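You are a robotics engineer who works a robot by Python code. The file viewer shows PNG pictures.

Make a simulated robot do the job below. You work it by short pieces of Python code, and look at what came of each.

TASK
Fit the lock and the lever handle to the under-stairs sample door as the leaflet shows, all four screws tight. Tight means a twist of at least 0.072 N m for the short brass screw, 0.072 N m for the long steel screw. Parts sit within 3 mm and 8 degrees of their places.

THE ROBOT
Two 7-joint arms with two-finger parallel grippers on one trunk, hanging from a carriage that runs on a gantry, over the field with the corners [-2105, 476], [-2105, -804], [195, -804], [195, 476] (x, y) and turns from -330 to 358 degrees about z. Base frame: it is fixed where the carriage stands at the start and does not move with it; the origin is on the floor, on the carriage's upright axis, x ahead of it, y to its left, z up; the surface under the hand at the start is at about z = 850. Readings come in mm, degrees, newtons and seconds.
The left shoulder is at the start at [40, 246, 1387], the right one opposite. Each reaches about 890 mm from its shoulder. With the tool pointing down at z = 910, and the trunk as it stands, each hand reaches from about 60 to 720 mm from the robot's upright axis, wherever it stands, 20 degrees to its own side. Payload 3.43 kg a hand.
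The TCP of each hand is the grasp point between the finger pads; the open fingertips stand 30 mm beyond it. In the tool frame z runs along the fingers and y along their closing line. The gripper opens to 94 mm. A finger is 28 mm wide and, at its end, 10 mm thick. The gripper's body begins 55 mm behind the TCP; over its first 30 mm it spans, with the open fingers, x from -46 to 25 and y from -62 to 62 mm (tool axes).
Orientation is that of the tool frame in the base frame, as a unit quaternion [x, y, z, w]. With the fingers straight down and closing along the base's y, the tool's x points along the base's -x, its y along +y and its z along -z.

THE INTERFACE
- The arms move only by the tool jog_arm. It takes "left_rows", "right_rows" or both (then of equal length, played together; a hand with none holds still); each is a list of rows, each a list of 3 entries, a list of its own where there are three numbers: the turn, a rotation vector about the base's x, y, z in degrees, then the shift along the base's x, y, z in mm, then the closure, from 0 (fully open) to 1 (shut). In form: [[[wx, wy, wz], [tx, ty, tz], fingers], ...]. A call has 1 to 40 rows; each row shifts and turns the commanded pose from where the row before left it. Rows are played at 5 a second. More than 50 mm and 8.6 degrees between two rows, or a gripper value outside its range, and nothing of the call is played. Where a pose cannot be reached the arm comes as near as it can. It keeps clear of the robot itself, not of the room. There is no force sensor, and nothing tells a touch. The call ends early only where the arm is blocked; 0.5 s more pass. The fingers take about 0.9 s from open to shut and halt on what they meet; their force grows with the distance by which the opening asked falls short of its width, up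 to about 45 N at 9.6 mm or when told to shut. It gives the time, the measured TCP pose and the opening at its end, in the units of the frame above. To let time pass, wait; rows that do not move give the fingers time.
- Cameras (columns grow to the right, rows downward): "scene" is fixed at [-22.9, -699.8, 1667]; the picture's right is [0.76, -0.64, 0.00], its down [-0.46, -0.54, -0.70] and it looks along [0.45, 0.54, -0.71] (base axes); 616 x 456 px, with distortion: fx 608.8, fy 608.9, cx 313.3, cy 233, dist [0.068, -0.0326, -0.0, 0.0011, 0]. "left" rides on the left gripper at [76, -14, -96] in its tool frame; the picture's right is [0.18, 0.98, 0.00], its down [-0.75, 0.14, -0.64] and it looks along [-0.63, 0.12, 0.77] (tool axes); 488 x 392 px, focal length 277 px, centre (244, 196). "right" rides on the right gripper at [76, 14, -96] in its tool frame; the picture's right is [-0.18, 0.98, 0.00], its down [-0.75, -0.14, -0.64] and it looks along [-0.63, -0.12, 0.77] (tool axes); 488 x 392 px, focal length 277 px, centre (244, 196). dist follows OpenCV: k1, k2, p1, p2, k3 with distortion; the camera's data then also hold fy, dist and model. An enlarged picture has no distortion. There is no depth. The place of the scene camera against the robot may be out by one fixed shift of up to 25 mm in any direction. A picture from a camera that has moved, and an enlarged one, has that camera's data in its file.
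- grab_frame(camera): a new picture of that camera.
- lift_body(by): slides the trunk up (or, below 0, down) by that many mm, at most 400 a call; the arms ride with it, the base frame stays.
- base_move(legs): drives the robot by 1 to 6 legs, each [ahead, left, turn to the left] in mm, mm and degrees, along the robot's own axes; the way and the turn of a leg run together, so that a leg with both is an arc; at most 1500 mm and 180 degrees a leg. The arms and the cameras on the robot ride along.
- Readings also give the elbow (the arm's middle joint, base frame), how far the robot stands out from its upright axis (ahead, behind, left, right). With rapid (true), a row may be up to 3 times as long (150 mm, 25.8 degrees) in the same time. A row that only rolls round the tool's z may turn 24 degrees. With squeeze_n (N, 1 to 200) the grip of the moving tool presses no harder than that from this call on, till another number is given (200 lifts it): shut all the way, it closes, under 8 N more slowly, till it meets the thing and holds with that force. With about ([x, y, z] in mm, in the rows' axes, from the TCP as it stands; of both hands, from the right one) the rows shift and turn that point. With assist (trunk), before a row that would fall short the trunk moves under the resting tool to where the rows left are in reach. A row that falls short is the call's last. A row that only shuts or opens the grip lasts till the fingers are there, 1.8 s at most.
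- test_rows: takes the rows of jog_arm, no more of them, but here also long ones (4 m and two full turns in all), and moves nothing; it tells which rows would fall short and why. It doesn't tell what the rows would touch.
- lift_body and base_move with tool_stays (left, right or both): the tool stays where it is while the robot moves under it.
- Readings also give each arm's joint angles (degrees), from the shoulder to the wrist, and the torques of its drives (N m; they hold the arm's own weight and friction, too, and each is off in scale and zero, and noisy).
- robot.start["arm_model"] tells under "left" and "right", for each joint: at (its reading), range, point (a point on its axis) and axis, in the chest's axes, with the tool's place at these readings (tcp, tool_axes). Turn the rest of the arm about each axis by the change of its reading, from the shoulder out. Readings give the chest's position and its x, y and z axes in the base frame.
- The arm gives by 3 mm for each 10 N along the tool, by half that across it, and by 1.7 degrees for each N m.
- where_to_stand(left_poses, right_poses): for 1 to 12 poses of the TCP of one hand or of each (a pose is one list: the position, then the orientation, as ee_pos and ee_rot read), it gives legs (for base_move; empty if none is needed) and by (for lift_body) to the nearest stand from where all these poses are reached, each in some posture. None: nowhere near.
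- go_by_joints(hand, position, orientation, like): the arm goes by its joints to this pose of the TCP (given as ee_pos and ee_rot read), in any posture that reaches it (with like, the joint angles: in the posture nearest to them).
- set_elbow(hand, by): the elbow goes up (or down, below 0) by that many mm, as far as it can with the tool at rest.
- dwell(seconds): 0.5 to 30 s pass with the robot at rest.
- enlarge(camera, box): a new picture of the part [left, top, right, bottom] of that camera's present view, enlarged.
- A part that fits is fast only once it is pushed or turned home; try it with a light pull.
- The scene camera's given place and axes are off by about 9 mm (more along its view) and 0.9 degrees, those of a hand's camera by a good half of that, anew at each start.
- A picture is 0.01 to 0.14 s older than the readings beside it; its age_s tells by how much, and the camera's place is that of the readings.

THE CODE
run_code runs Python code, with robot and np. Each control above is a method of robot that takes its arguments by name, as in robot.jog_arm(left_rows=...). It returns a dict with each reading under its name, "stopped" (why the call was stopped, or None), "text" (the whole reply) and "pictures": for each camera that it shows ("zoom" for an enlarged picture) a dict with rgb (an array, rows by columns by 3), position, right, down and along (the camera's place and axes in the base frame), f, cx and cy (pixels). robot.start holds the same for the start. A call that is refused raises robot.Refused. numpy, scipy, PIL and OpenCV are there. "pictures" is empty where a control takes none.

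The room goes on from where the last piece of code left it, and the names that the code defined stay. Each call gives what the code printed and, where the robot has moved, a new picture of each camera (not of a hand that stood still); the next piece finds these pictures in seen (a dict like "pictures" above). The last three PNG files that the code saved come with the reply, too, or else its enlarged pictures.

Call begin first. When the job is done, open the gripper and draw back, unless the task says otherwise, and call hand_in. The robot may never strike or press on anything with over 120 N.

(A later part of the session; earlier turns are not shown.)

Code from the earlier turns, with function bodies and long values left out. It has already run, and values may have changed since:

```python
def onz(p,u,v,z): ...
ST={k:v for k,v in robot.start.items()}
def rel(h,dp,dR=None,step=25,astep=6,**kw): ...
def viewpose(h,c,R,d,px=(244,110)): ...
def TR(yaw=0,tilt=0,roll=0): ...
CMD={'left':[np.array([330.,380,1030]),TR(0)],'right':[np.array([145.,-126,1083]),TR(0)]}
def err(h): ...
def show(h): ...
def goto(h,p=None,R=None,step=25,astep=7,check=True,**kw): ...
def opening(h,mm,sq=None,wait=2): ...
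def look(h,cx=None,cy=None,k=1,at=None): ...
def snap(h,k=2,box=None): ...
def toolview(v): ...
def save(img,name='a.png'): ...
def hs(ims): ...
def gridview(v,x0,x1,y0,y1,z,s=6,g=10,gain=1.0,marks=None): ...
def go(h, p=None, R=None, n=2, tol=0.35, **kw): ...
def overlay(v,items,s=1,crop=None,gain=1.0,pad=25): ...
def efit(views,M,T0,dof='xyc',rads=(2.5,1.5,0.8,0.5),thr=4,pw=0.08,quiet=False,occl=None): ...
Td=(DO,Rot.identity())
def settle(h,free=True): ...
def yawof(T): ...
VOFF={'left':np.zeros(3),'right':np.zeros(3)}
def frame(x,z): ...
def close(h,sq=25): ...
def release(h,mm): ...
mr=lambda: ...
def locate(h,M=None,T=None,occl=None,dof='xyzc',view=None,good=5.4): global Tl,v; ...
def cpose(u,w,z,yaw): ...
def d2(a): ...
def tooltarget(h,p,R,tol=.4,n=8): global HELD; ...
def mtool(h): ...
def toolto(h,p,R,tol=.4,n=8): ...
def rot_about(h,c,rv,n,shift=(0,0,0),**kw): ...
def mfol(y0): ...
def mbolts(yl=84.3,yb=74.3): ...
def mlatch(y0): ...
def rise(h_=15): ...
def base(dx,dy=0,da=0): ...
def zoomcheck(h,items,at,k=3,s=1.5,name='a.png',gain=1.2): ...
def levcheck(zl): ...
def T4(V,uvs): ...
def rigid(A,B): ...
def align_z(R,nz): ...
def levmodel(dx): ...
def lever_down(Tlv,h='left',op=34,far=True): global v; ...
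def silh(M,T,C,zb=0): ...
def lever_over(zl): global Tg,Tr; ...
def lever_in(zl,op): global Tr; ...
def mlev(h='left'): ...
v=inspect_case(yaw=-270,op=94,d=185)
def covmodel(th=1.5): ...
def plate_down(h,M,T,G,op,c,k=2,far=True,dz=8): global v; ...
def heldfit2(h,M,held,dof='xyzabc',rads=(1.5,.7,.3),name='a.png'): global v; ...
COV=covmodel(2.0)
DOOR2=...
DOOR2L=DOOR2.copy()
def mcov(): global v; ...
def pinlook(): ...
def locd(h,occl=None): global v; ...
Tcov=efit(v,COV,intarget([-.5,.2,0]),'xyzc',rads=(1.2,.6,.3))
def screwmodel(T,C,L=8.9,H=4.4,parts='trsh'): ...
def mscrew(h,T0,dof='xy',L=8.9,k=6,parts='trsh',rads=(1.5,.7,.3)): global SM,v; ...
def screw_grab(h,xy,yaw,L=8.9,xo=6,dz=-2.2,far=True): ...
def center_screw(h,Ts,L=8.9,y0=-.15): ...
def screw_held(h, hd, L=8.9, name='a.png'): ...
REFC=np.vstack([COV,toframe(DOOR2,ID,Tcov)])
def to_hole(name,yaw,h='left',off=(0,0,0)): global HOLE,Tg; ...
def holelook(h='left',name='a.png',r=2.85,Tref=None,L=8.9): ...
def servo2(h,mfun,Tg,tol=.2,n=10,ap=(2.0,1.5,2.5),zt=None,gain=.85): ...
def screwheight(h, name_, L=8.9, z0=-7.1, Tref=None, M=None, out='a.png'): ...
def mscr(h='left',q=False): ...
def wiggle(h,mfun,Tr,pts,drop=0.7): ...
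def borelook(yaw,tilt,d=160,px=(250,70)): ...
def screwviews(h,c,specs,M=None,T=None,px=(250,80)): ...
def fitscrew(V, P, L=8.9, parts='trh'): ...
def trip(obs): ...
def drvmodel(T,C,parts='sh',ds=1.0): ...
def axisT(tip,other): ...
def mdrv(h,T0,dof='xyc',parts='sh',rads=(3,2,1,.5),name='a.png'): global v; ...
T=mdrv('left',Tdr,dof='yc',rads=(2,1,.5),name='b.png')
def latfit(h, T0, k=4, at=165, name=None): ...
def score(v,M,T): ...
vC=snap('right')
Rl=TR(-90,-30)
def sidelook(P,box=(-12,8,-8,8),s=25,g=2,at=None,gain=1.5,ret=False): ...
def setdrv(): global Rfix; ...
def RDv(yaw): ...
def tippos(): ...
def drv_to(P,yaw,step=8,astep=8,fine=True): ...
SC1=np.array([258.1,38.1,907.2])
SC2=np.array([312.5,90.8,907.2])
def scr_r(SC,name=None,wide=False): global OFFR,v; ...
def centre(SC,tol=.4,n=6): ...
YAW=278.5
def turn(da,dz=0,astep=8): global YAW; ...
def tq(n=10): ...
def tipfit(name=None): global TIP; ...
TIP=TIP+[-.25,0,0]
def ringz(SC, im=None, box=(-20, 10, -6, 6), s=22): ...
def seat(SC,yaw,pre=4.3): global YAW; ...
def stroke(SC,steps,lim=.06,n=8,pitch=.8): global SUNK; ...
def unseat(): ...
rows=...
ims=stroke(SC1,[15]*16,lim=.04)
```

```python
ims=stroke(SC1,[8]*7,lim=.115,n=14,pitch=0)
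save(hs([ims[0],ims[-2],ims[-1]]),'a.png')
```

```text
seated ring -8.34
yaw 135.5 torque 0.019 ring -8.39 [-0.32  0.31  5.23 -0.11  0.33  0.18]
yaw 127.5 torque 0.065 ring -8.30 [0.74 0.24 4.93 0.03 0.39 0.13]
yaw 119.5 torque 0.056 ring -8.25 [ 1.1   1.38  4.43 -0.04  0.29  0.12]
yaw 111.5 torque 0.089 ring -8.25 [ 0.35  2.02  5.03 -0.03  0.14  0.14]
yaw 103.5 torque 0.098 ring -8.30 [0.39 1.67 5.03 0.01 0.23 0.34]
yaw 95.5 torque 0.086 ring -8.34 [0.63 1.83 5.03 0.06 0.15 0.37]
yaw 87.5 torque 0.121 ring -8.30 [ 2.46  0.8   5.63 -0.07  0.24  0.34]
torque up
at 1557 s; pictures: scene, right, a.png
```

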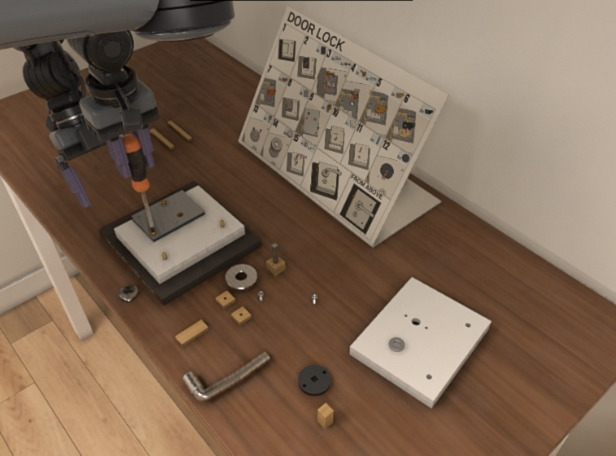

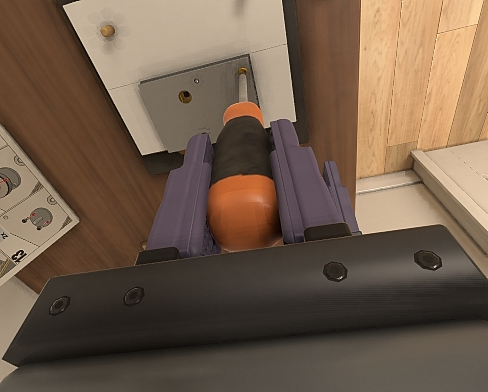

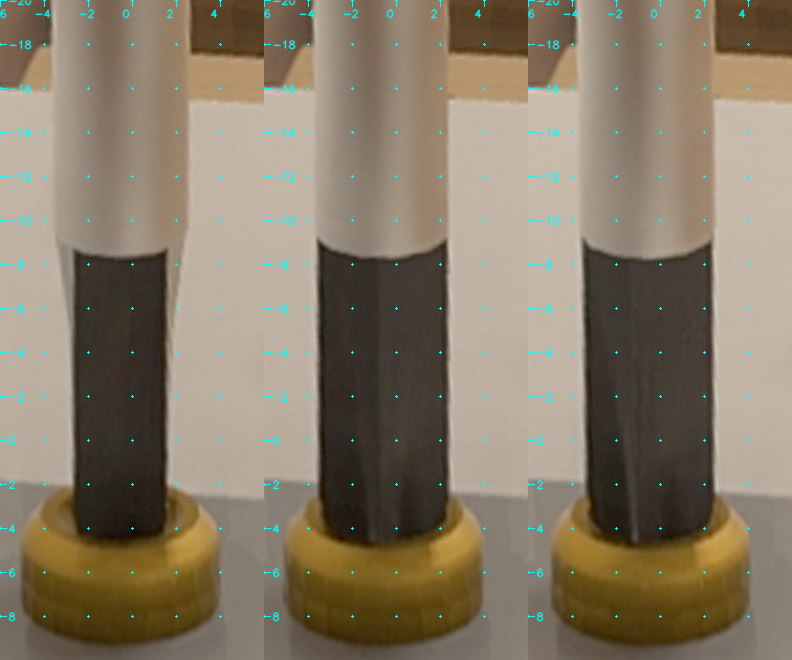

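```python
t=tq(24)[0];print(t.mean())
rel('right',[0,0,6],step=2,free=False);rel('right',[0,0,10],step=3,free=False);settle('right');t=tq(16)[0];print('zero',t.mean())
d=tipfit();imA=sidelook(SC1,(-18,11,-7,7),s=22)
rel('right',[0,0,15],step=8)
pl=viewpose('left',[312.5,91,915],Rl,250,(244,190));goto('left',pl,Rl,step=12);settle('left');show('left')
TPL=locate('left',REFC,Tcov,good=4.5);print(v['score'],VOFF['left']);save(overlay(v,[(REFC,Tcov)])[:540],'b.png')
SUNK=0;OFFR=np.array([1.2,2.0,1.0])
drv_to(SC2+OFFR+[0,0,25],292,step=12,astep=12,fine=False);drv_to(SC2+OFFR+[0,0,9],292);YAW=292
e=scr_r(SC2,'c.png',wide=True);save(hs([imA,sidelook(SC2,(-18,11,-7,7),s=22)]),'a.png')
```

```text
0.06916666666666667
zero -0.028125
tip shift in tool [1.38 0.63 0.02]
left cmd [295.65 209.18 961.74] err [-0.35  0.12  0.06 -0.13 -0.07 -0.01] open 90.0 q [  75   39 -118   97  -30    2   53]
6.0283866 [-2.13 -1.5  -0.38]
Traceback (most recent call last):
  File "code162", line 9, in drv_to
    R=RDv(yaw);(go if fine else goto)('right',np.array(P,float)-R.apply(TIP),R,step=step,astep=astep);settle('right')
               ~~~~~~~~~~~~~~~~~~~~~~^^^^^^^^^^^^^^^^^^^^^^^^^^^^^^^^^^^^^^^^^^^^^^^^^^^^^^^^^^^^^^^^
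  File "code21", line 30, in goto
    return play(h,rows,**kw)
  File "code71", line 5, in play
    r=_play(h,rows,**kw)
  File "code32", line 15, in play
    r=upd(robot.jog_arm(**{h+'_rows':rr},**kw));dist=0
          ~~~~~~~~~~~~~^^^^^^^^^^^^^^^^^^^^^^^
Refused: row 1 steps farther than a row can; nothing moved
at 1584 s; pictures: scene, right, left, b.png
```

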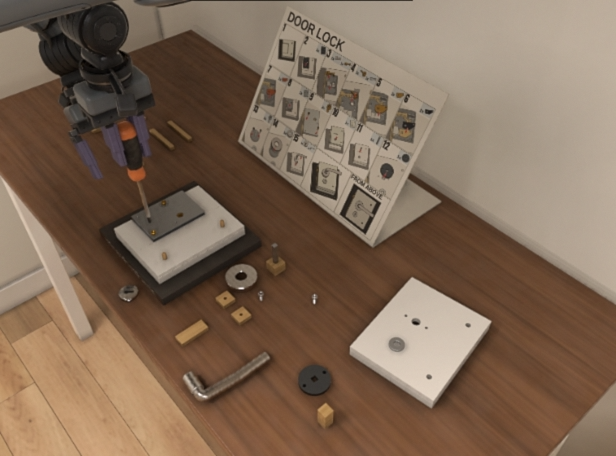

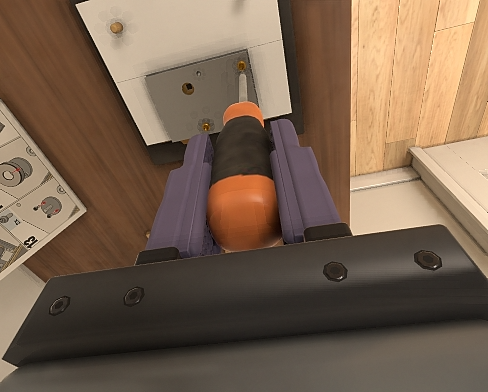

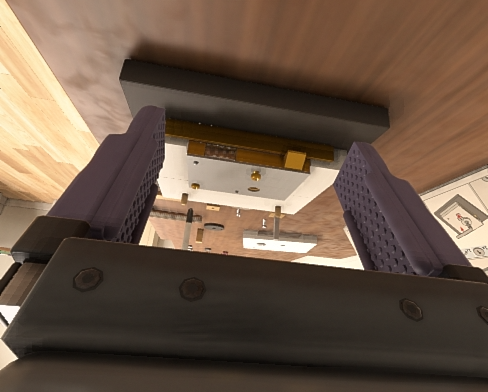

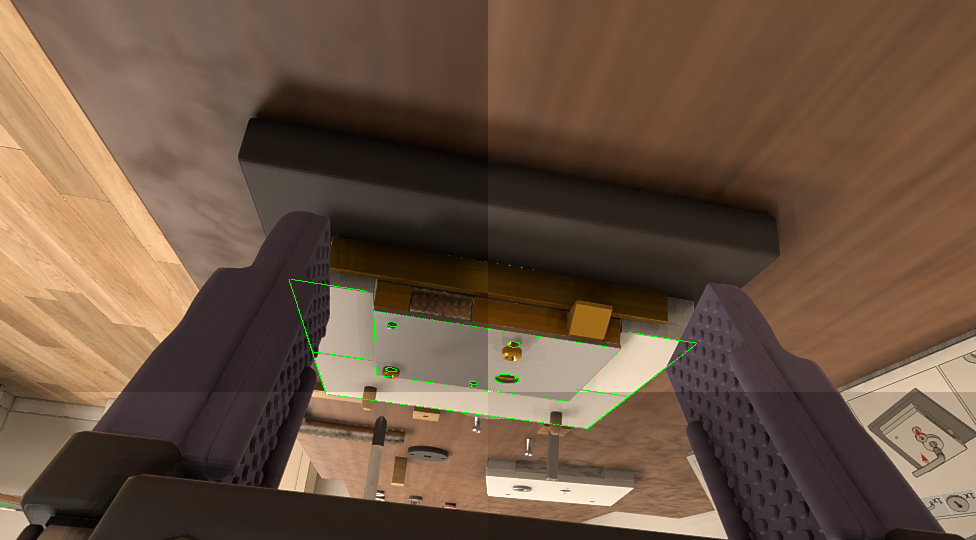

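```python
def handlex(vv=None):
    vv=snap('right') if vv is None else vv;w=toolview(vv);g=vv['rgb'].astype(float)
    col=g[330:385,480:500,0].mean(1);d=col[2:]-col[:-2];k=np.argmax(d);r=330+k+1.5
    P=onz(w,490,r,-17.);return P,r
print(handlex(vC),handlex())
z=look('right',k=6,at=SC1+OFFR);save(hs([gridview(z,252,266,33,47,903.6+1,25,2,1.4),imA,v['rgb'][:1,:1]]),'a.png')
vv=snap('right');save(np.hstack([x['rgb'][100:540,330:650] for x in (vC,vv)]),'b.png')
```

```text
(array([ 16.17,   2.41, -17.  ]), np.float64(357.5)) (array([ 17.69,   2.69, -17.  ]), np.float64(350.5))
at 1584 s; pictures: a.png, b.png
```

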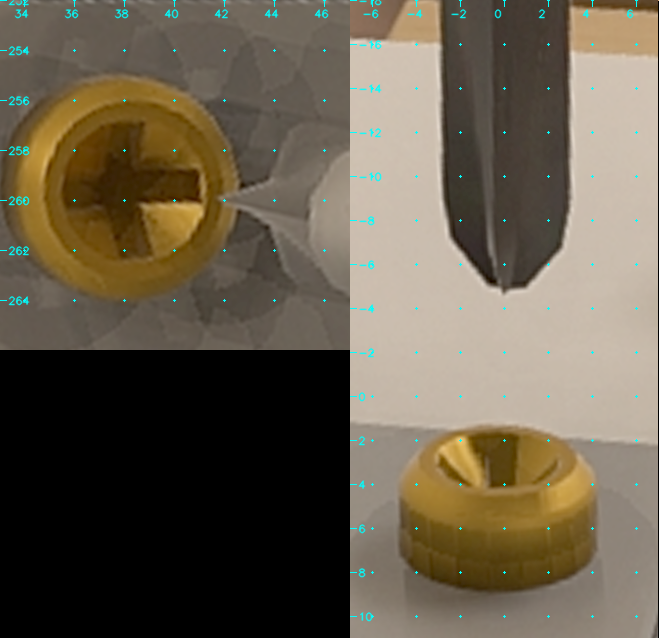

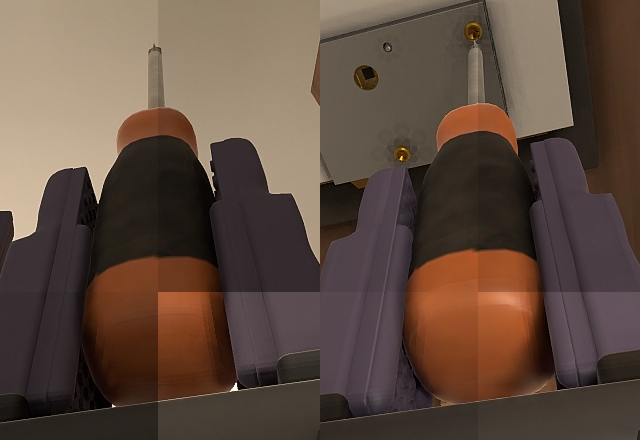

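```python
TIP=TIP+[1.4,.6,0]
def seat(SC,yaw,pre=4.3):
    global YAW
    drv_to(SC+OFFR+[0,0,7-SUNK],yaw,astep=8,fine=False);YAW=yaw;e=centre(SC-[0,0,SUNK],tol=.55,n=4)
    rel('right',[0,0,-(e[2]-1.5)],step=3);rel('right',[0,0,-(1.5+pre)],step=2,free=False);settle('right',False)
SUNK=0;OFFR=np.array([1.2,2.0,1.0])
drv_to(SC2+OFFR+[0,0,25],190,step=12,astep=8,fine=False);drv_to(SC2+OFFR+[0,0,22],292,fine=False);drv_to(SC2+OFFR+[0,0,9],292);YAW=292
tipfit();e=scr_r(SC2,'c.png',wide=True);save(sidelook(SC2,(-18,11,-7,7),s=22),'a.png')
```

```text
tip shift in tool [ 0.01 -0.04  0.  ]
tip-screw [0.53 1.07 9.  ] sc 3.4
at 1593 s; pictures: scene, right, c.png, a.png
```

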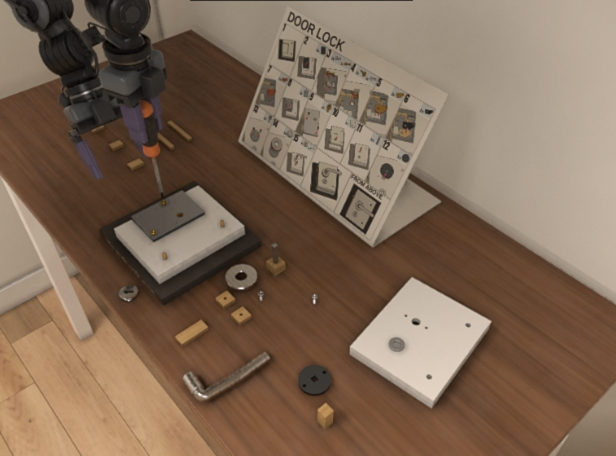

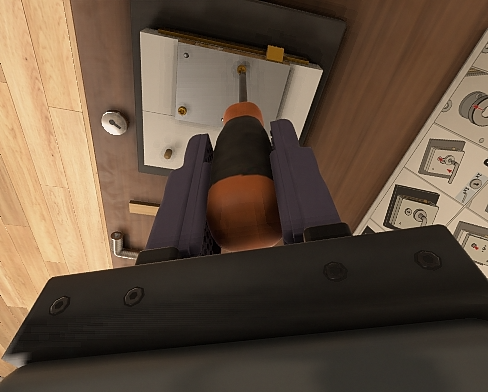

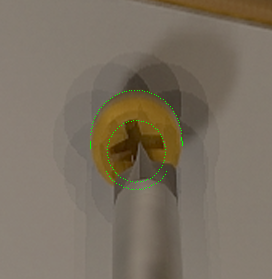

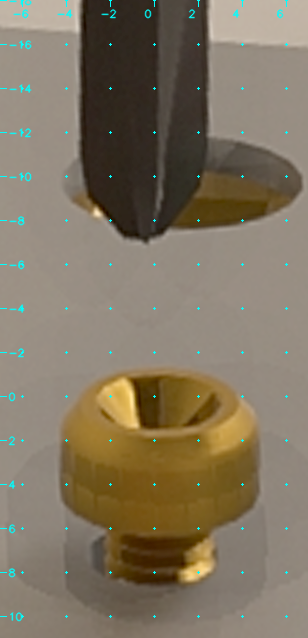

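```python
OFFR[2]=1.8;rows=[]
for k in range(3):
    if k: unseat()
    seat(SC2,292);ims=stroke(SC2,[90,90,90],lim=.04);rows+=[ims[0]] if k==0 else [];rows+=[ims[-1]]
    if YAW>30: break
save(hs(rows),'a.png')
```

```text
tip-screw [ 0.63 -0.67  7.94] sc 3.7
tip-screw [-0.34  0.09  7.96] sc 3.5
seated ring -11.70
yaw 202.0 torque -0.034 ring -11.16 [ 0.69 -1.19  3.04 -0.1  -0.05  0.43]
yaw 112.0 torque 0.019 ring -10.61 [ 0.01 -0.27  2.74 -0.2  -0.11  0.17]
yaw 22.0 torque -0.007 ring -10.52 [ 0.62  0.81  2.74 -0.19  0.34 -0.04]
tip-screw [0.53 0.97 7.42] sc 3.2
tip-screw [ 0.71 -0.61  6.63] sc 3.5
tip-screw [-0.07 -0.1   6.91] sc 3.4
seated ring -10.75
yaw 202.0 torque -0.016 ring -10.39 [ 0.41  0.55  1.69 -0.32 -0.06  0.33]
yaw 112.0 torque -0.002 ring -9.93 [-0.45  1.79  2.89 -0.57 -0.06 -0.07]
yaw 22.0 torque -0.039 ring -9.80 [-0.4   0.75  2.99 -0.04  0.11  0.22]
tip-screw [ 1.44 -0.76  7.5 ] sc 3.5
tip-screw [0.23 0.25 7.23] sc 3.4
seated ring -10.20
yaw 202.0 torque -0.002 ring -9.66 [ 0.38  1.22  2.54  0.11 -0.   -0.02]
yaw 112.0 torque -0.004 ring -9.34 [ 0.2   0.62  2.74 -0.2   0.17 -0.07]
yaw 22.0 torque -0.014 ring -9.43 [ 0.41 -0.3   3.24 -0.2   0.45 -0.13]
at 1682 s; pictures: scene, right, a.png
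```

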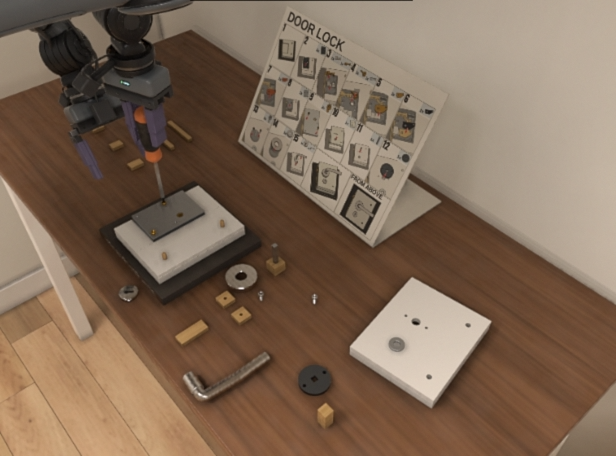

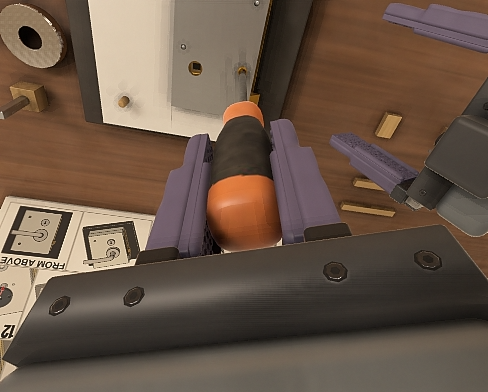

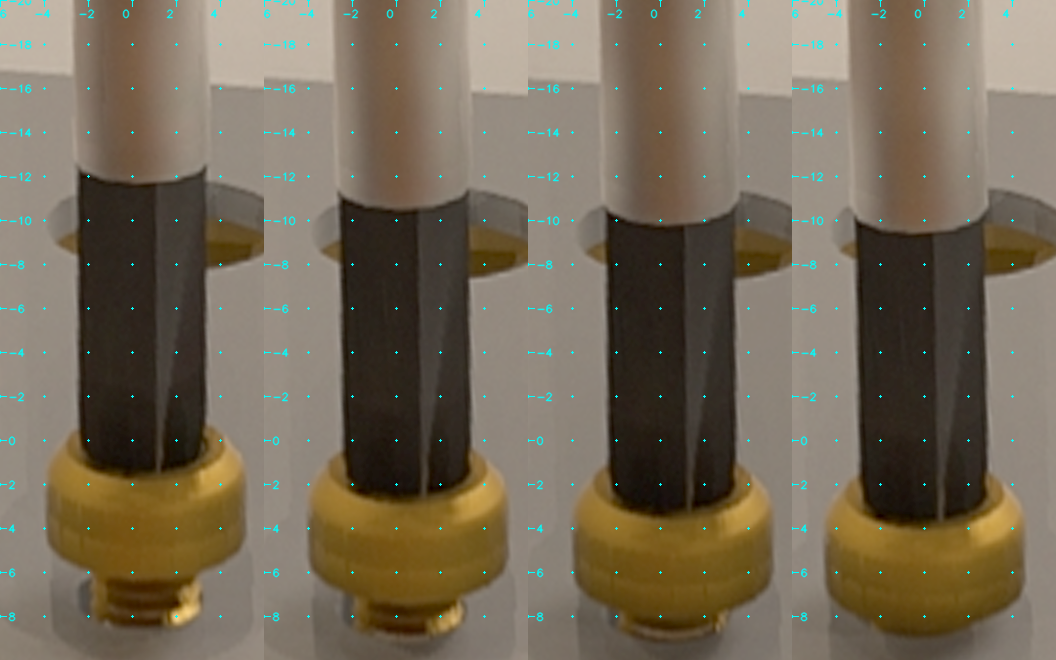

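```python
unseat();seat(SC2,292,pre=4.3);ims=stroke(SC2,[45,45,30,30,30,30,30,30],lim=.025,n=10)
if YAW<23:
    unseat();seat(SC2,292,pre=4.6);ims=stroke(SC2,[20]*13,lim=.025,n=10)
save(hs([ims[0],ims[-2],ims[-1]]),'a.png')
```

```text
tip-screw [-2.58  0.88  8.02] sc 3.4
tip-screw [-0.04 -0.65  7.54] sc 3.5
tip-screw [-0.01 -0.63  7.54] sc 3.4
tip-screw [ 0.01 -0.63  7.54] sc 3.4
seated ring -9.52
yaw 247.0 torque -0.029 ring -9.25 [-0.41  0.47  2.52 -0.38  0.14  0.26]
yaw 202.0 torque 0.003 ring -9.02 [-0.4   0.35  2.92 -0.24  0.03  0.25]
yaw 172.0 torque -0.021 ring -8.98 [-0.14  0.78  2.99 -0.35  0.02  0.3 ]
yaw 142.0 torque 0.005 ring -8.89 [-0.08  0.71  2.96 -0.28  0.19 -0.33]
yaw 112.0 torque -0.013 ring -8.80 [-1.09  0.88  3.22 -0.37  0.38 -0.14]
yaw 82.0 torque -0.029 ring -8.70 [-0.56  1.12  1.19 -0.36  0.33  0.07]
yaw 52.0 torque -0.016 ring -8.66 [-0.83  0.96  1.16 -0.    0.14 -0.1 ]
yaw 22.0 torque -0.015 ring -8.66 [ 0.14  0.97  2.42 -0.17  0.24 -0.11]
tip-screw [-2.27  2.94  8.02] sc 3.3
tip-screw [-0.64  0.12  7.86] sc 3.5
tip-screw [0.02 0.86 8.1 ] sc 3.3
tip-screw [ 0.09 -0.46  8.43] sc 3.7
seated ring -8.84
yaw 272.0 torque -0.035 ring -8.75 [ 0.67  0.09  2.08 -0.07  0.32  0.3 ]
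yaw 252.0 torque 0.003 ring -8.57 [ 1.32  0.51  2.03 -0.03  0.32 -0.04]
yaw 232.0 torque -0.017 ring -8.48 [ 1.01 -0.17  2.07  0.19  0.26  0.14]
yaw 212.0 torque -0.003 ring -8.43 [ 1.23 -0.08  2.01 -0.03  0.35 -0.03]
yaw 192.0 torque 0.009 ring -8.34 [-0.13  0.13  2.26 -0.03  0.17  0.32]
yaw 172.0 torque 0.001 ring -8.25 [-0.04  0.63  3.   -0.21 -0.01  0.12]
yaw 152.0 torque 0.022 ring -8.20 [ 0.02 -0.94  1.55 -0.14  0.12  0.12]
yaw 132.0 torque -0.023 ring -8.16 [ 0.32 -1.15  3.29 -0.1   0.36 -0.23]
yaw 112.0 torque -0.006 ring -8.16 [ 0.01 -0.78  1.54 -0.26  0.19  0.04]
yaw 92.0 torque -0.002 ring -6.57 [-1.14  0.46  3.58 -0.18  0.08 -0.19]
yaw 72.0 torque -0.000 ring -8.57 [ 0.22  0.64  2.63 -0.09  0.44  0.21]
yaw 52.0 torque 0.031 ring -8.57 [ 0.42  1.11  2.67 -0.03  0.46 -0.02]
torque up
at 1834 s; pictures: scene, right, a.png
```

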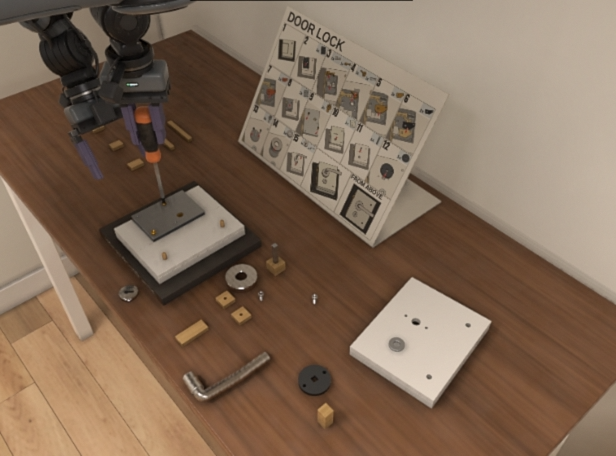

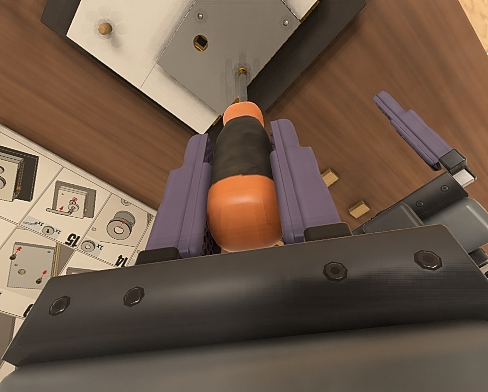

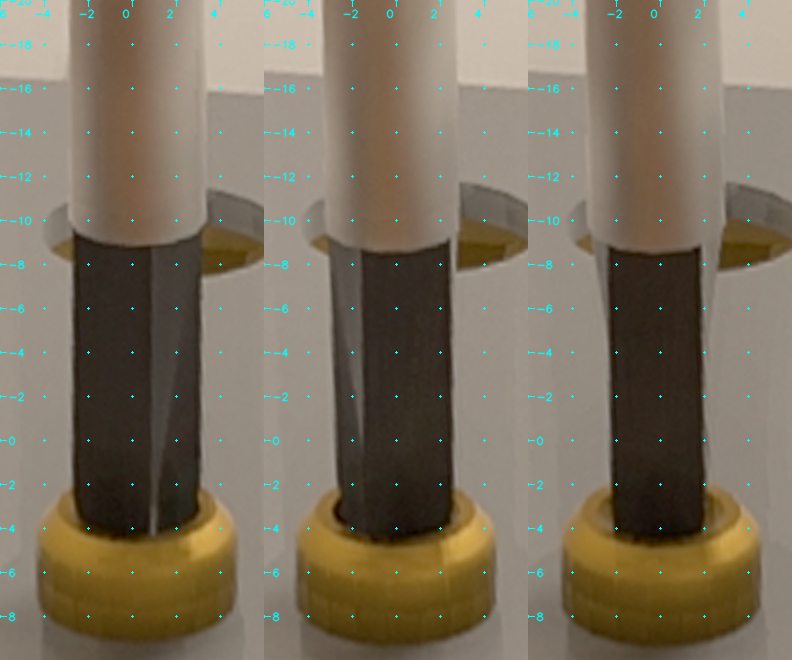

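```python
unseat();print('zero',tq(16)[0].mean());tipfit();seat(SC2,YAW+182,pre=5.0);ims=stroke(SC2,[12]+[10]*12,lim=.105,n=16,pitch=.4)
save(hs([ims[0],ims[-2],ims[-1]]),'a.png')
```

```text
zero -0.028749999999999998
tip shift in tool [ 0.04 -0.06  0.  ]
tip-screw [0.46 1.57 6.85] sc 3.4
tip-screw [-0.17  0.85  7.15] sc 3.6
tip-screw [-0.68 -1.06  7.22] sc 3.7
tip-screw [ 0.03 -0.36  7.42] sc 3.6
seated ring -8.70
yaw 222.0 torque -0.019 ring -8.48 [ 1.03 -1.06  2.83  0.12 -0.02  0.29]
yaw 212.0 torque -0.022 ring -8.43 [ 1.42 -0.81  3.85 -0.17 -0.05  0.39]
yaw 202.0 torque 0.004 ring -8.39 [ 2.08 -1.08  3.46 -0.01  0.05  0.02]
yaw 192.0 torque -0.026 ring -8.30 [ 1.61 -0.45  2.27 -0.3   0.19  0.28]
yaw 182.0 torque -0.024 ring -8.30 [ 1.51 -0.43  2.18 -0.21  0.14  0.29]
yaw 172.0 torque -0.007 ring -7.61 [ 0.17  0.39  4.09 -0.49 -0.13  0.19]
yaw 162.0 torque -0.006 ring -7.52 [ 1.41  0.83  3.9  -0.42 -0.07  0.27]
yaw 152.0 torque -0.011 ring -7.57 [ 1.72 -0.53  2.91 -0.32  0.08  0.33]
yaw 142.0 torque -0.016 ring -7.61 [ 1.81 -1.06  2.82 -0.22  0.09  0.17]
yaw 132.0 torque 0.010 ring -7.48 [ 1.87 -0.77  2.83 -0.35  0.18  0.18]
yaw 122.0 torque 0.001 ring -7.48 [ 1.72 -0.56  2.85 -0.46  0.28  0.29]
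yaw 112.0 torque -0.038 ring -7.43 [ 1.25 -0.22  3.06 -0.53  0.24  0.36]
yaw 102.0 torque -0.013 ring -7.43 [ 1.17 -0.45  3.07 -0.56  0.46  0.36]
at 1969 s; pictures: scene, right, a.png
```

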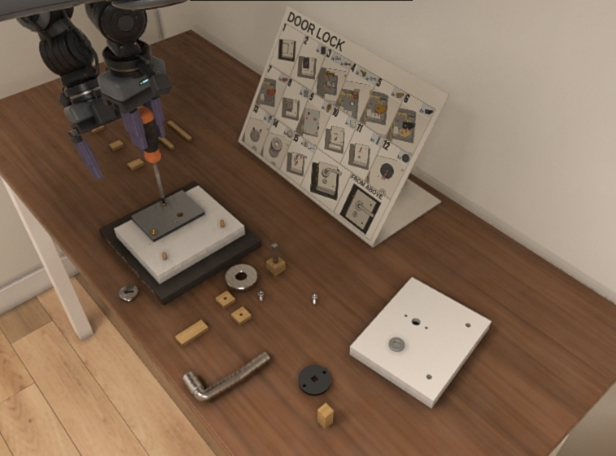

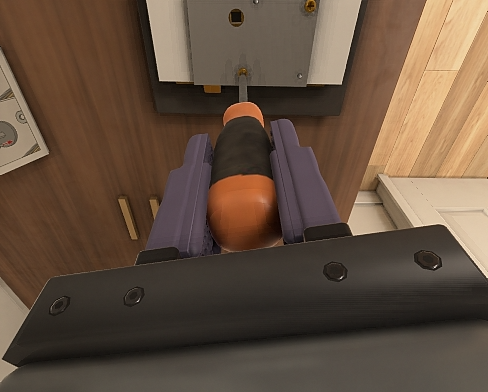

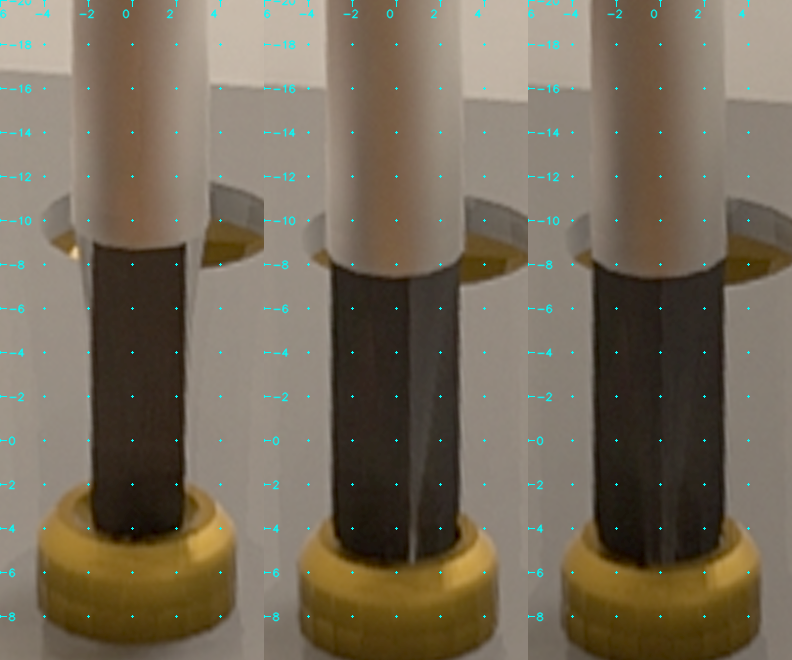

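```python
TPL=locate('left',REFC,Tcov,good=4.5);print(v['score'],VOFF['left'])
a=sidelook(SC2,(-6,14,-10,10),s=28,gain=1.6);b=sidelook(SC1,(-6,14,-10,10),s=28,gain=1.6);save(hs([a,b]),'a.png');print(ringz(SC2)[0],ST['chest position'])
```

```text
5.542368 [-2.56 -2.32  0.02]
-8.113636363636363 [-129.8, 99.6, 1466.9]
at 1969 s; pictures: a.png
```

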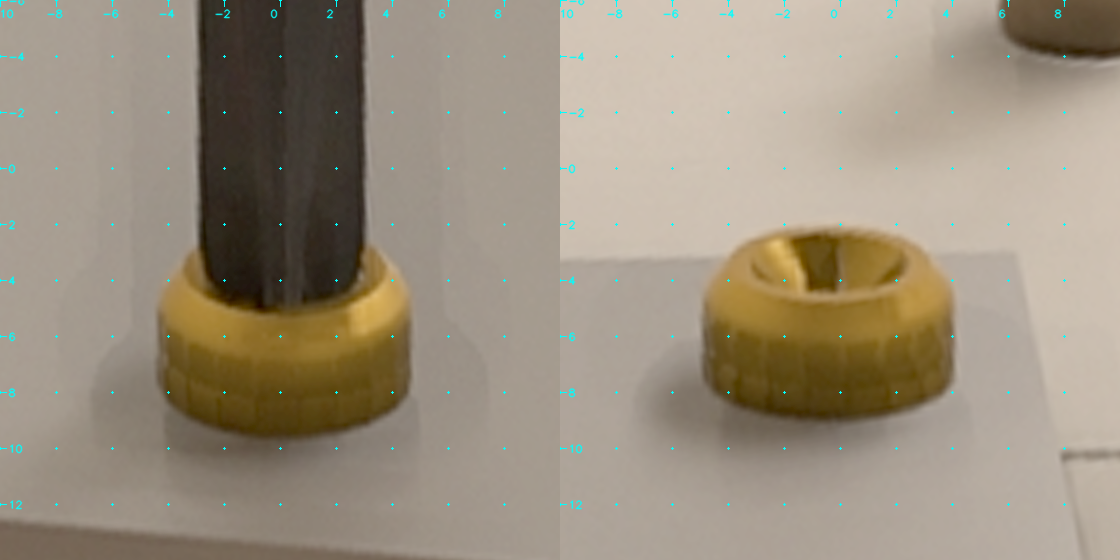

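```python
ims=stroke(SC2,[10]*8,lim=.105,n=16,pitch=.4)
save(hs([sidelook(SC2,(-12,14,-10,10),s=24,gain=1.6)]),'a.png')
```

```text
seated ring -8.11
yaw 92.0 torque -0.002 ring -8.11 [ 1.   -0.55  2.98 -0.39  0.35  0.29]
yaw 82.0 torque 0.009 ring -8.11 [ 1.22 -0.52  2.99 -0.24  0.39  0.48]
yaw 72.0 torque 0.030 ring -8.07 [ 2.56  1.34  4.2  -0.33  0.51  0.27]
yaw 62.0 torque 0.029 ring -8.11 [-0.6   0.13  3.31 -0.38  0.39  0.19]
yaw 52.0 torque 0.053 ring -8.07 [-0.33  0.55  3.32 -0.2   0.55  0.29]
yaw 42.0 torque 0.063 ring -8.16 [ 1.15 -0.11  3.43 -0.17  0.49  0.43]
yaw 32.0 torque 0.083 ring -8.16 [2.17 0.64 3.65 0.05 0.49 0.5 ]
yaw 22.0 torque 0.106 ring -8.16 [ 0.61 -0.79  2.26  0.15  0.44  0.49]
torque up
at 2041 s; pictures: scene, right, a.png
```

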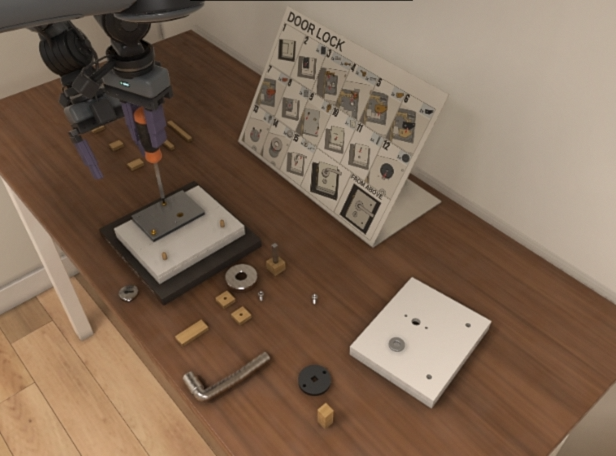

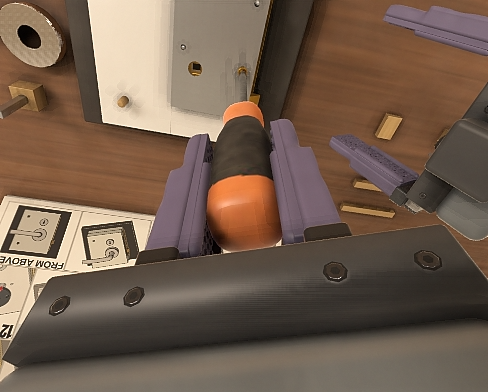

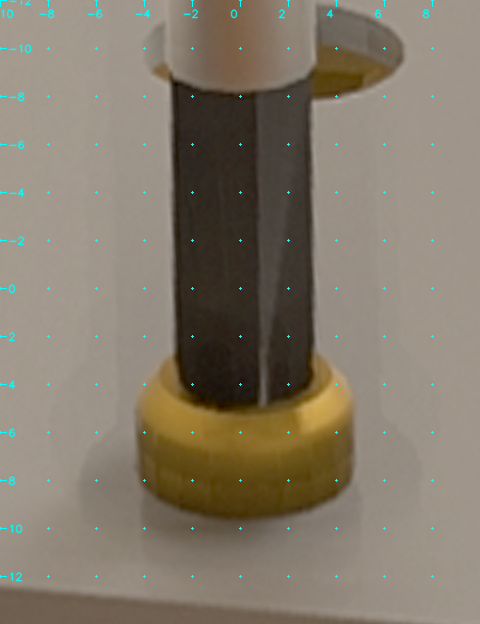

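```python
ims=stroke(SC2,[7],lim=.2,n=20,pitch=0)
rel('right',[0,0,6],step=2,free=False);rel('right',[0,0,10],step=3,free=False);settle('right');t=tq(16)[0];print('zero',t.mean());tipfit()
rel('right',[0,0,30],step=8);settle('right')
TPL=locate('left',REFC,Tcov,good=4.5);print(v['score'],VOFF['left']);save(overlay(v,[(REFC,Tcov)],2,crop=0),'b.png')
a=sidelook(SC2,(-4,14,-10,10),s=24,gain=1.6);b=sidelook(SC1,(-4,14,-10,10),s=24,gain=1.6);save(hs([a,b]),'a.png')
```

```text
seated ring -8.16
yaw 15.0 torque 0.106 ring -8.20 [2.08 0.43 2.06 0.09 0.73 0.4 ]
zero -0.01375
tip shift in tool [ 0.47 -0.    0.01]
5.338876 [-1.44 -1.77 -0.23]
at 2064 s; pictures: scene, right, b.png, a.png
```

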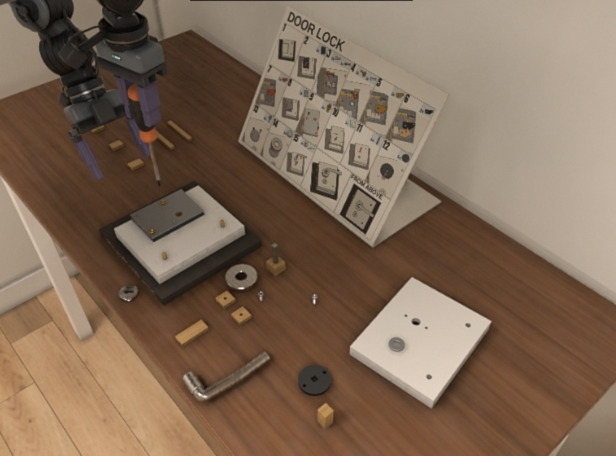

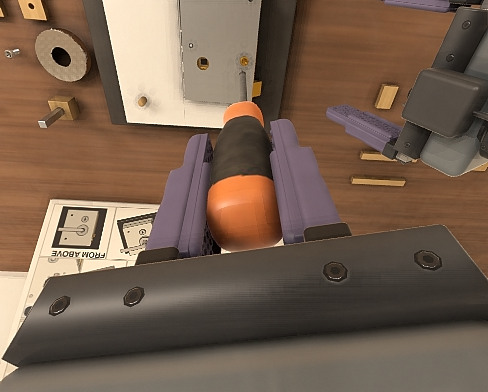

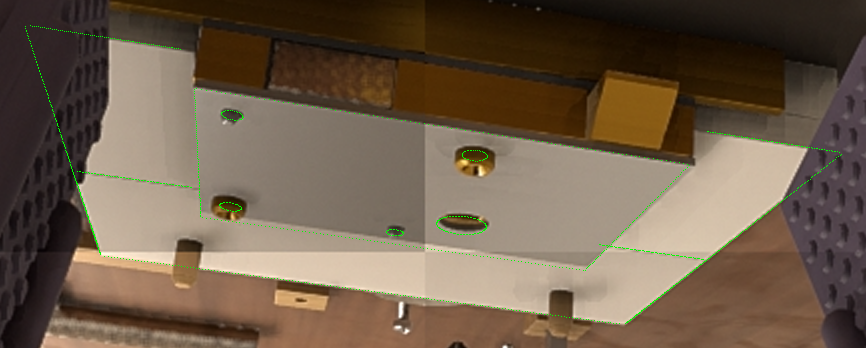

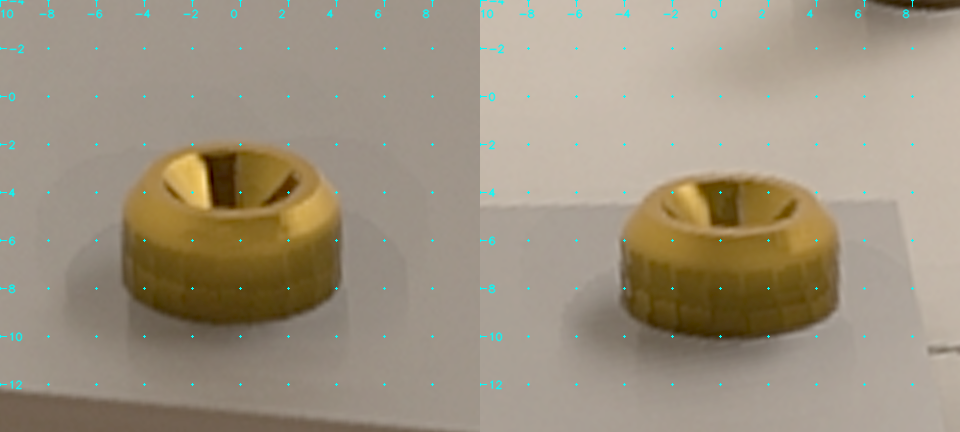

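```python
TIP=TIP+[.47,0,0]
rel('right',[0,0,60],step=12);goto('right',CMD['right'][0],RDv(120));goto('right',[230,-330,1200],RDv(120),step=20)
goto('left',CMD['left'][0]+[0,0,70],step=15)
cc=np.array([305,45,895.]);VV=[]
for yaw in (-90,-180):
    R=TR(yaw,0);p=viewpose('left',cc,R,250,(244,105));goto('left',p,R);settle('left');locd('left');VV.append(v);print(VOFF['left'])
save(overlay(VV[0],[(DOOR2,Td),(COV,Tcov)])[:540],'a.png');save(overlay(VV[1],[(DOOR2,Td),(COV,Tcov)])[:540],'b.png')
T=efit(VV,COV,Tcov,'xyc',rads=(3,2,1,.5,.3));print(T[0]-Tcov[0],yawof(T[1]),yawof(Tcov[1]))
```

```text
[-0.34 -0.94 -0.29]
[-0.06 -1.56 -0.34]
  fit [250.76  30.7  898.02] rot [ 0.    0.   -0.64] n 1126 / 1256 in0.2: 0.55
Traceback (most recent call last):
  File "code181", line 8, in <module>
    T=efit(VV,COV,Tcov,'xyc',rads=(3,2,1,.5,.3));print(T[0]-Tcov[0],yawof(T[1]),yawof(Tcov[1]))
                                                                    ~~~~~^^^^^^
  File "code51", line 8, in yawof
    def yawof(T): return T[1].as_euler('xyz',degrees=True)[2]
                         ~^^^
TypeError: Single rotation is not subscriptable.
at 2082 s; pictures: scene, right, left, a.png, b.png
```

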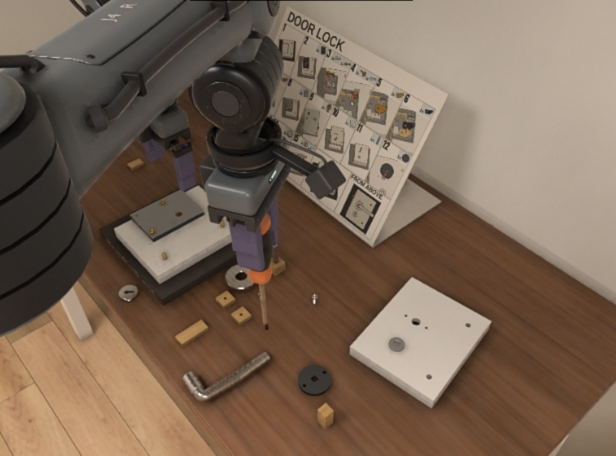

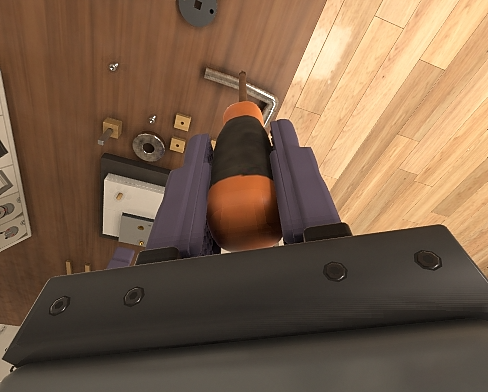

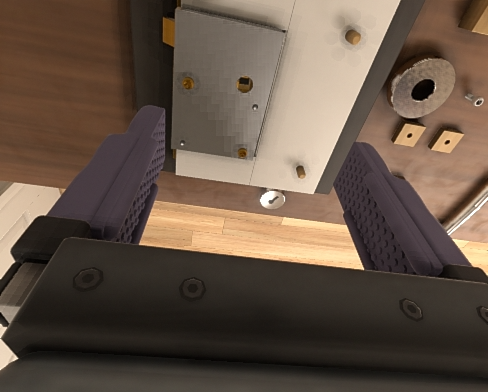

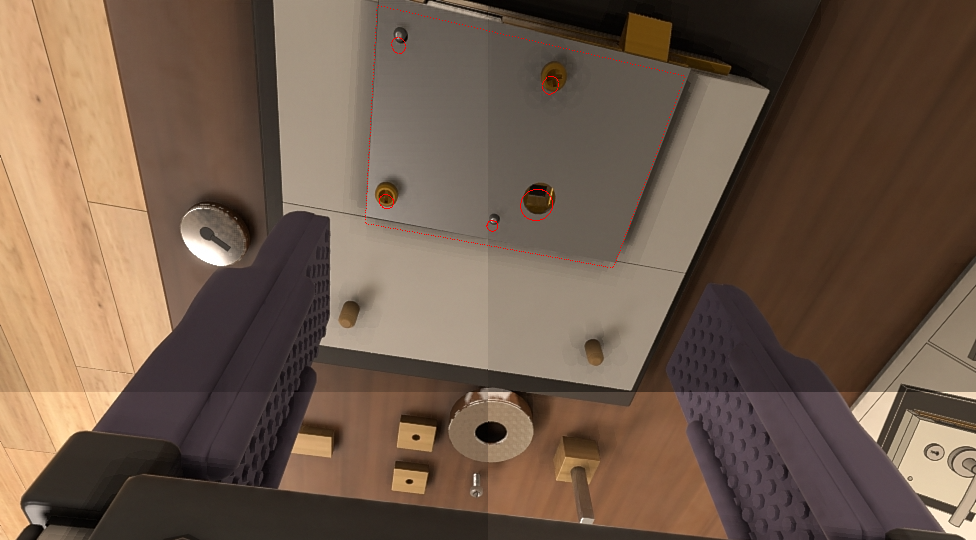

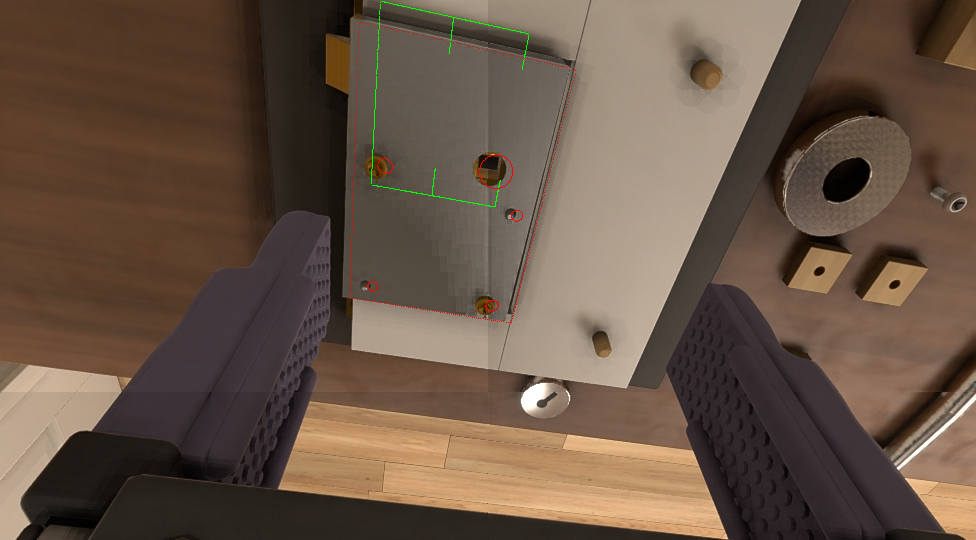

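```python
Tcov0=(Tcov[0].copy(),Tcov[1]);Tcn=T
print(COV[:,:3].min(0),COV[:,:3].max(0),DOOR2L[:,:3].min(0),DOOR2L[:,:3].max(0),Td[0],yawof(Td))
save(np.vstack([overlay(x,[(DOOR2L,Td),(COV,Tcn)])[:420] for x in VV]),'a.png')
save(hs([gridview(x,235,375,15,120,891.5,5,10,1.4) for x in VV]),'b.png')
```

```text
[-0.32 -0.6   2.  ] [108.12  75.55   2.  ] [-35.6 -72.    0. ] [145.3   76.85   0.  ] [250.   26.2 891.5] 0.0
at 2082 s; pictures: a.png, b.png
```

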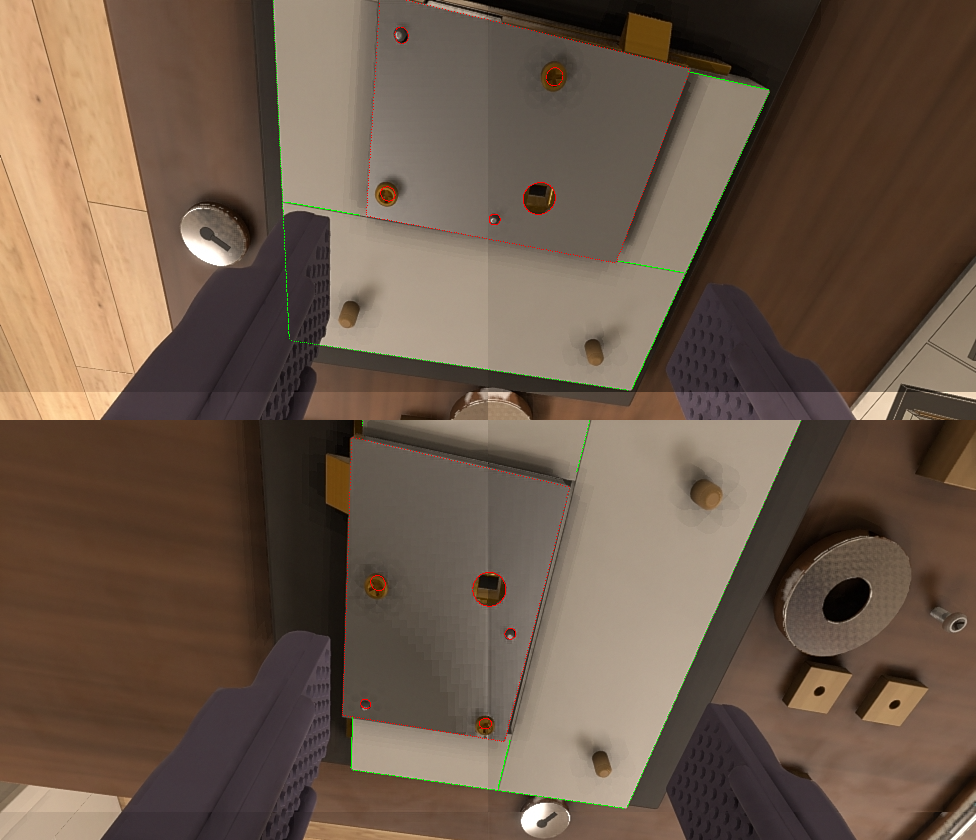

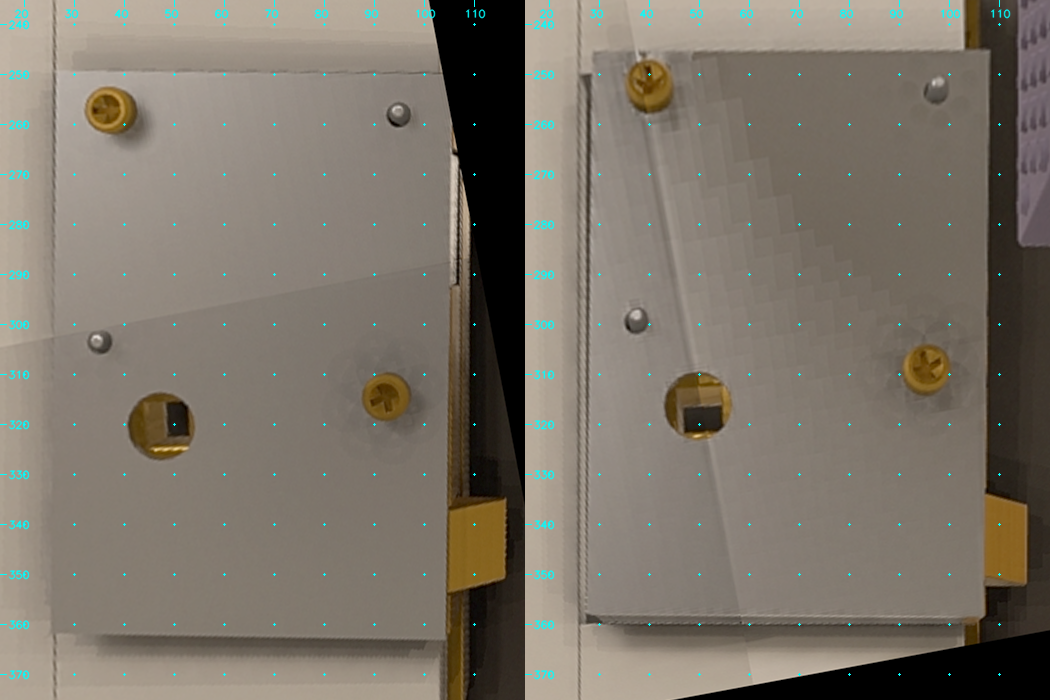

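```python
opening('left',0.5,sq=10)
Rp=TR(-180);zt=893.5+29.3
goto('left',[311,124,zt+45],Rp);go('left',[311,123,zt+8],Rp,step=10);go('left',[311,123,zt],Rp,step=4);settle('left')
def mcase(name=None):
    global Tcn
    tp=locd('left');Tcn=efit(v,COV,Tcn,'xyc',rads=(2,1,.5,.3),quiet=True);print('tcp',tp[0],'cover',Tcn[0]-Tcov0[0],'yaw %.2f'%yawof(Tcn))
    if name: save(overlay(v,[(DOOR2L,Td),(COV,Tcn)])[:540],name)
mcase('a.png')
```

```text
tcp [309.92 121.75 922.3 ] cover [0.14 2.94 0.  ] yaw -0.46
at 2094 s; pictures: scene, left, a.png
```

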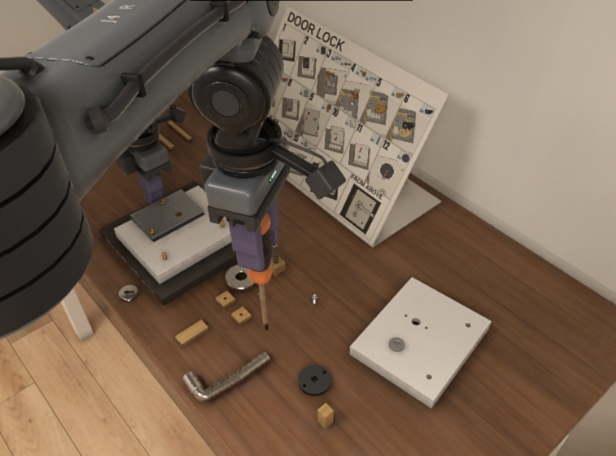

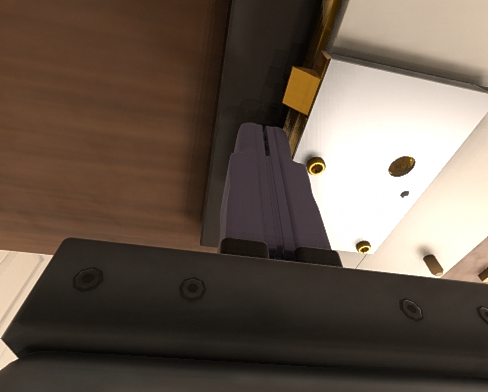

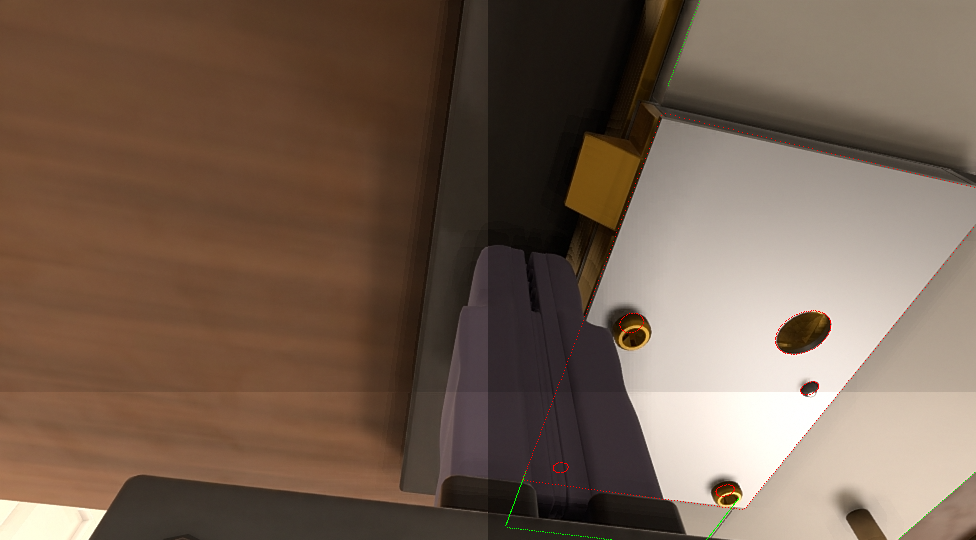

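```python
rel('left',[0,-4.5,0],step=2,free=False);settle('left',False);mcase()
for i in range(6):
    y0=Tcn[0][1];rel('left',[0,-1.5,0],free=False);settle('left',False);mcase('a.png')
    d=Tcn[0][1]-Tcov0[0][1]
    if d<0.6 and y0-Tcn[0][1]<0.5: print('home');break
    if d<-1: break
print(err('left'))
```

```text
tcp [310.39 117.2  922.64] cover [-0.45  2.95  0.  ] yaw -0.46
tcp [310.32 116.15 921.55] cover [-0.44  2.63  0.  ] yaw -0.19
tcp [310.48 114.3  921.76] cover [0.26 0.54 0.  ] yaw 0.03
tcp [310.54 112.58 922.07] cover [ 0.51 -0.99  0.  ] yaw -0.03
tcp [310.52 112.42 921.72] cover [ 0.43 -0.98  0.  ] yaw -0.02
home
[-0.67  0.08  0.49  0.11  0.38  0.06]
at 2099 s; pictures: scene, left, a.png
```

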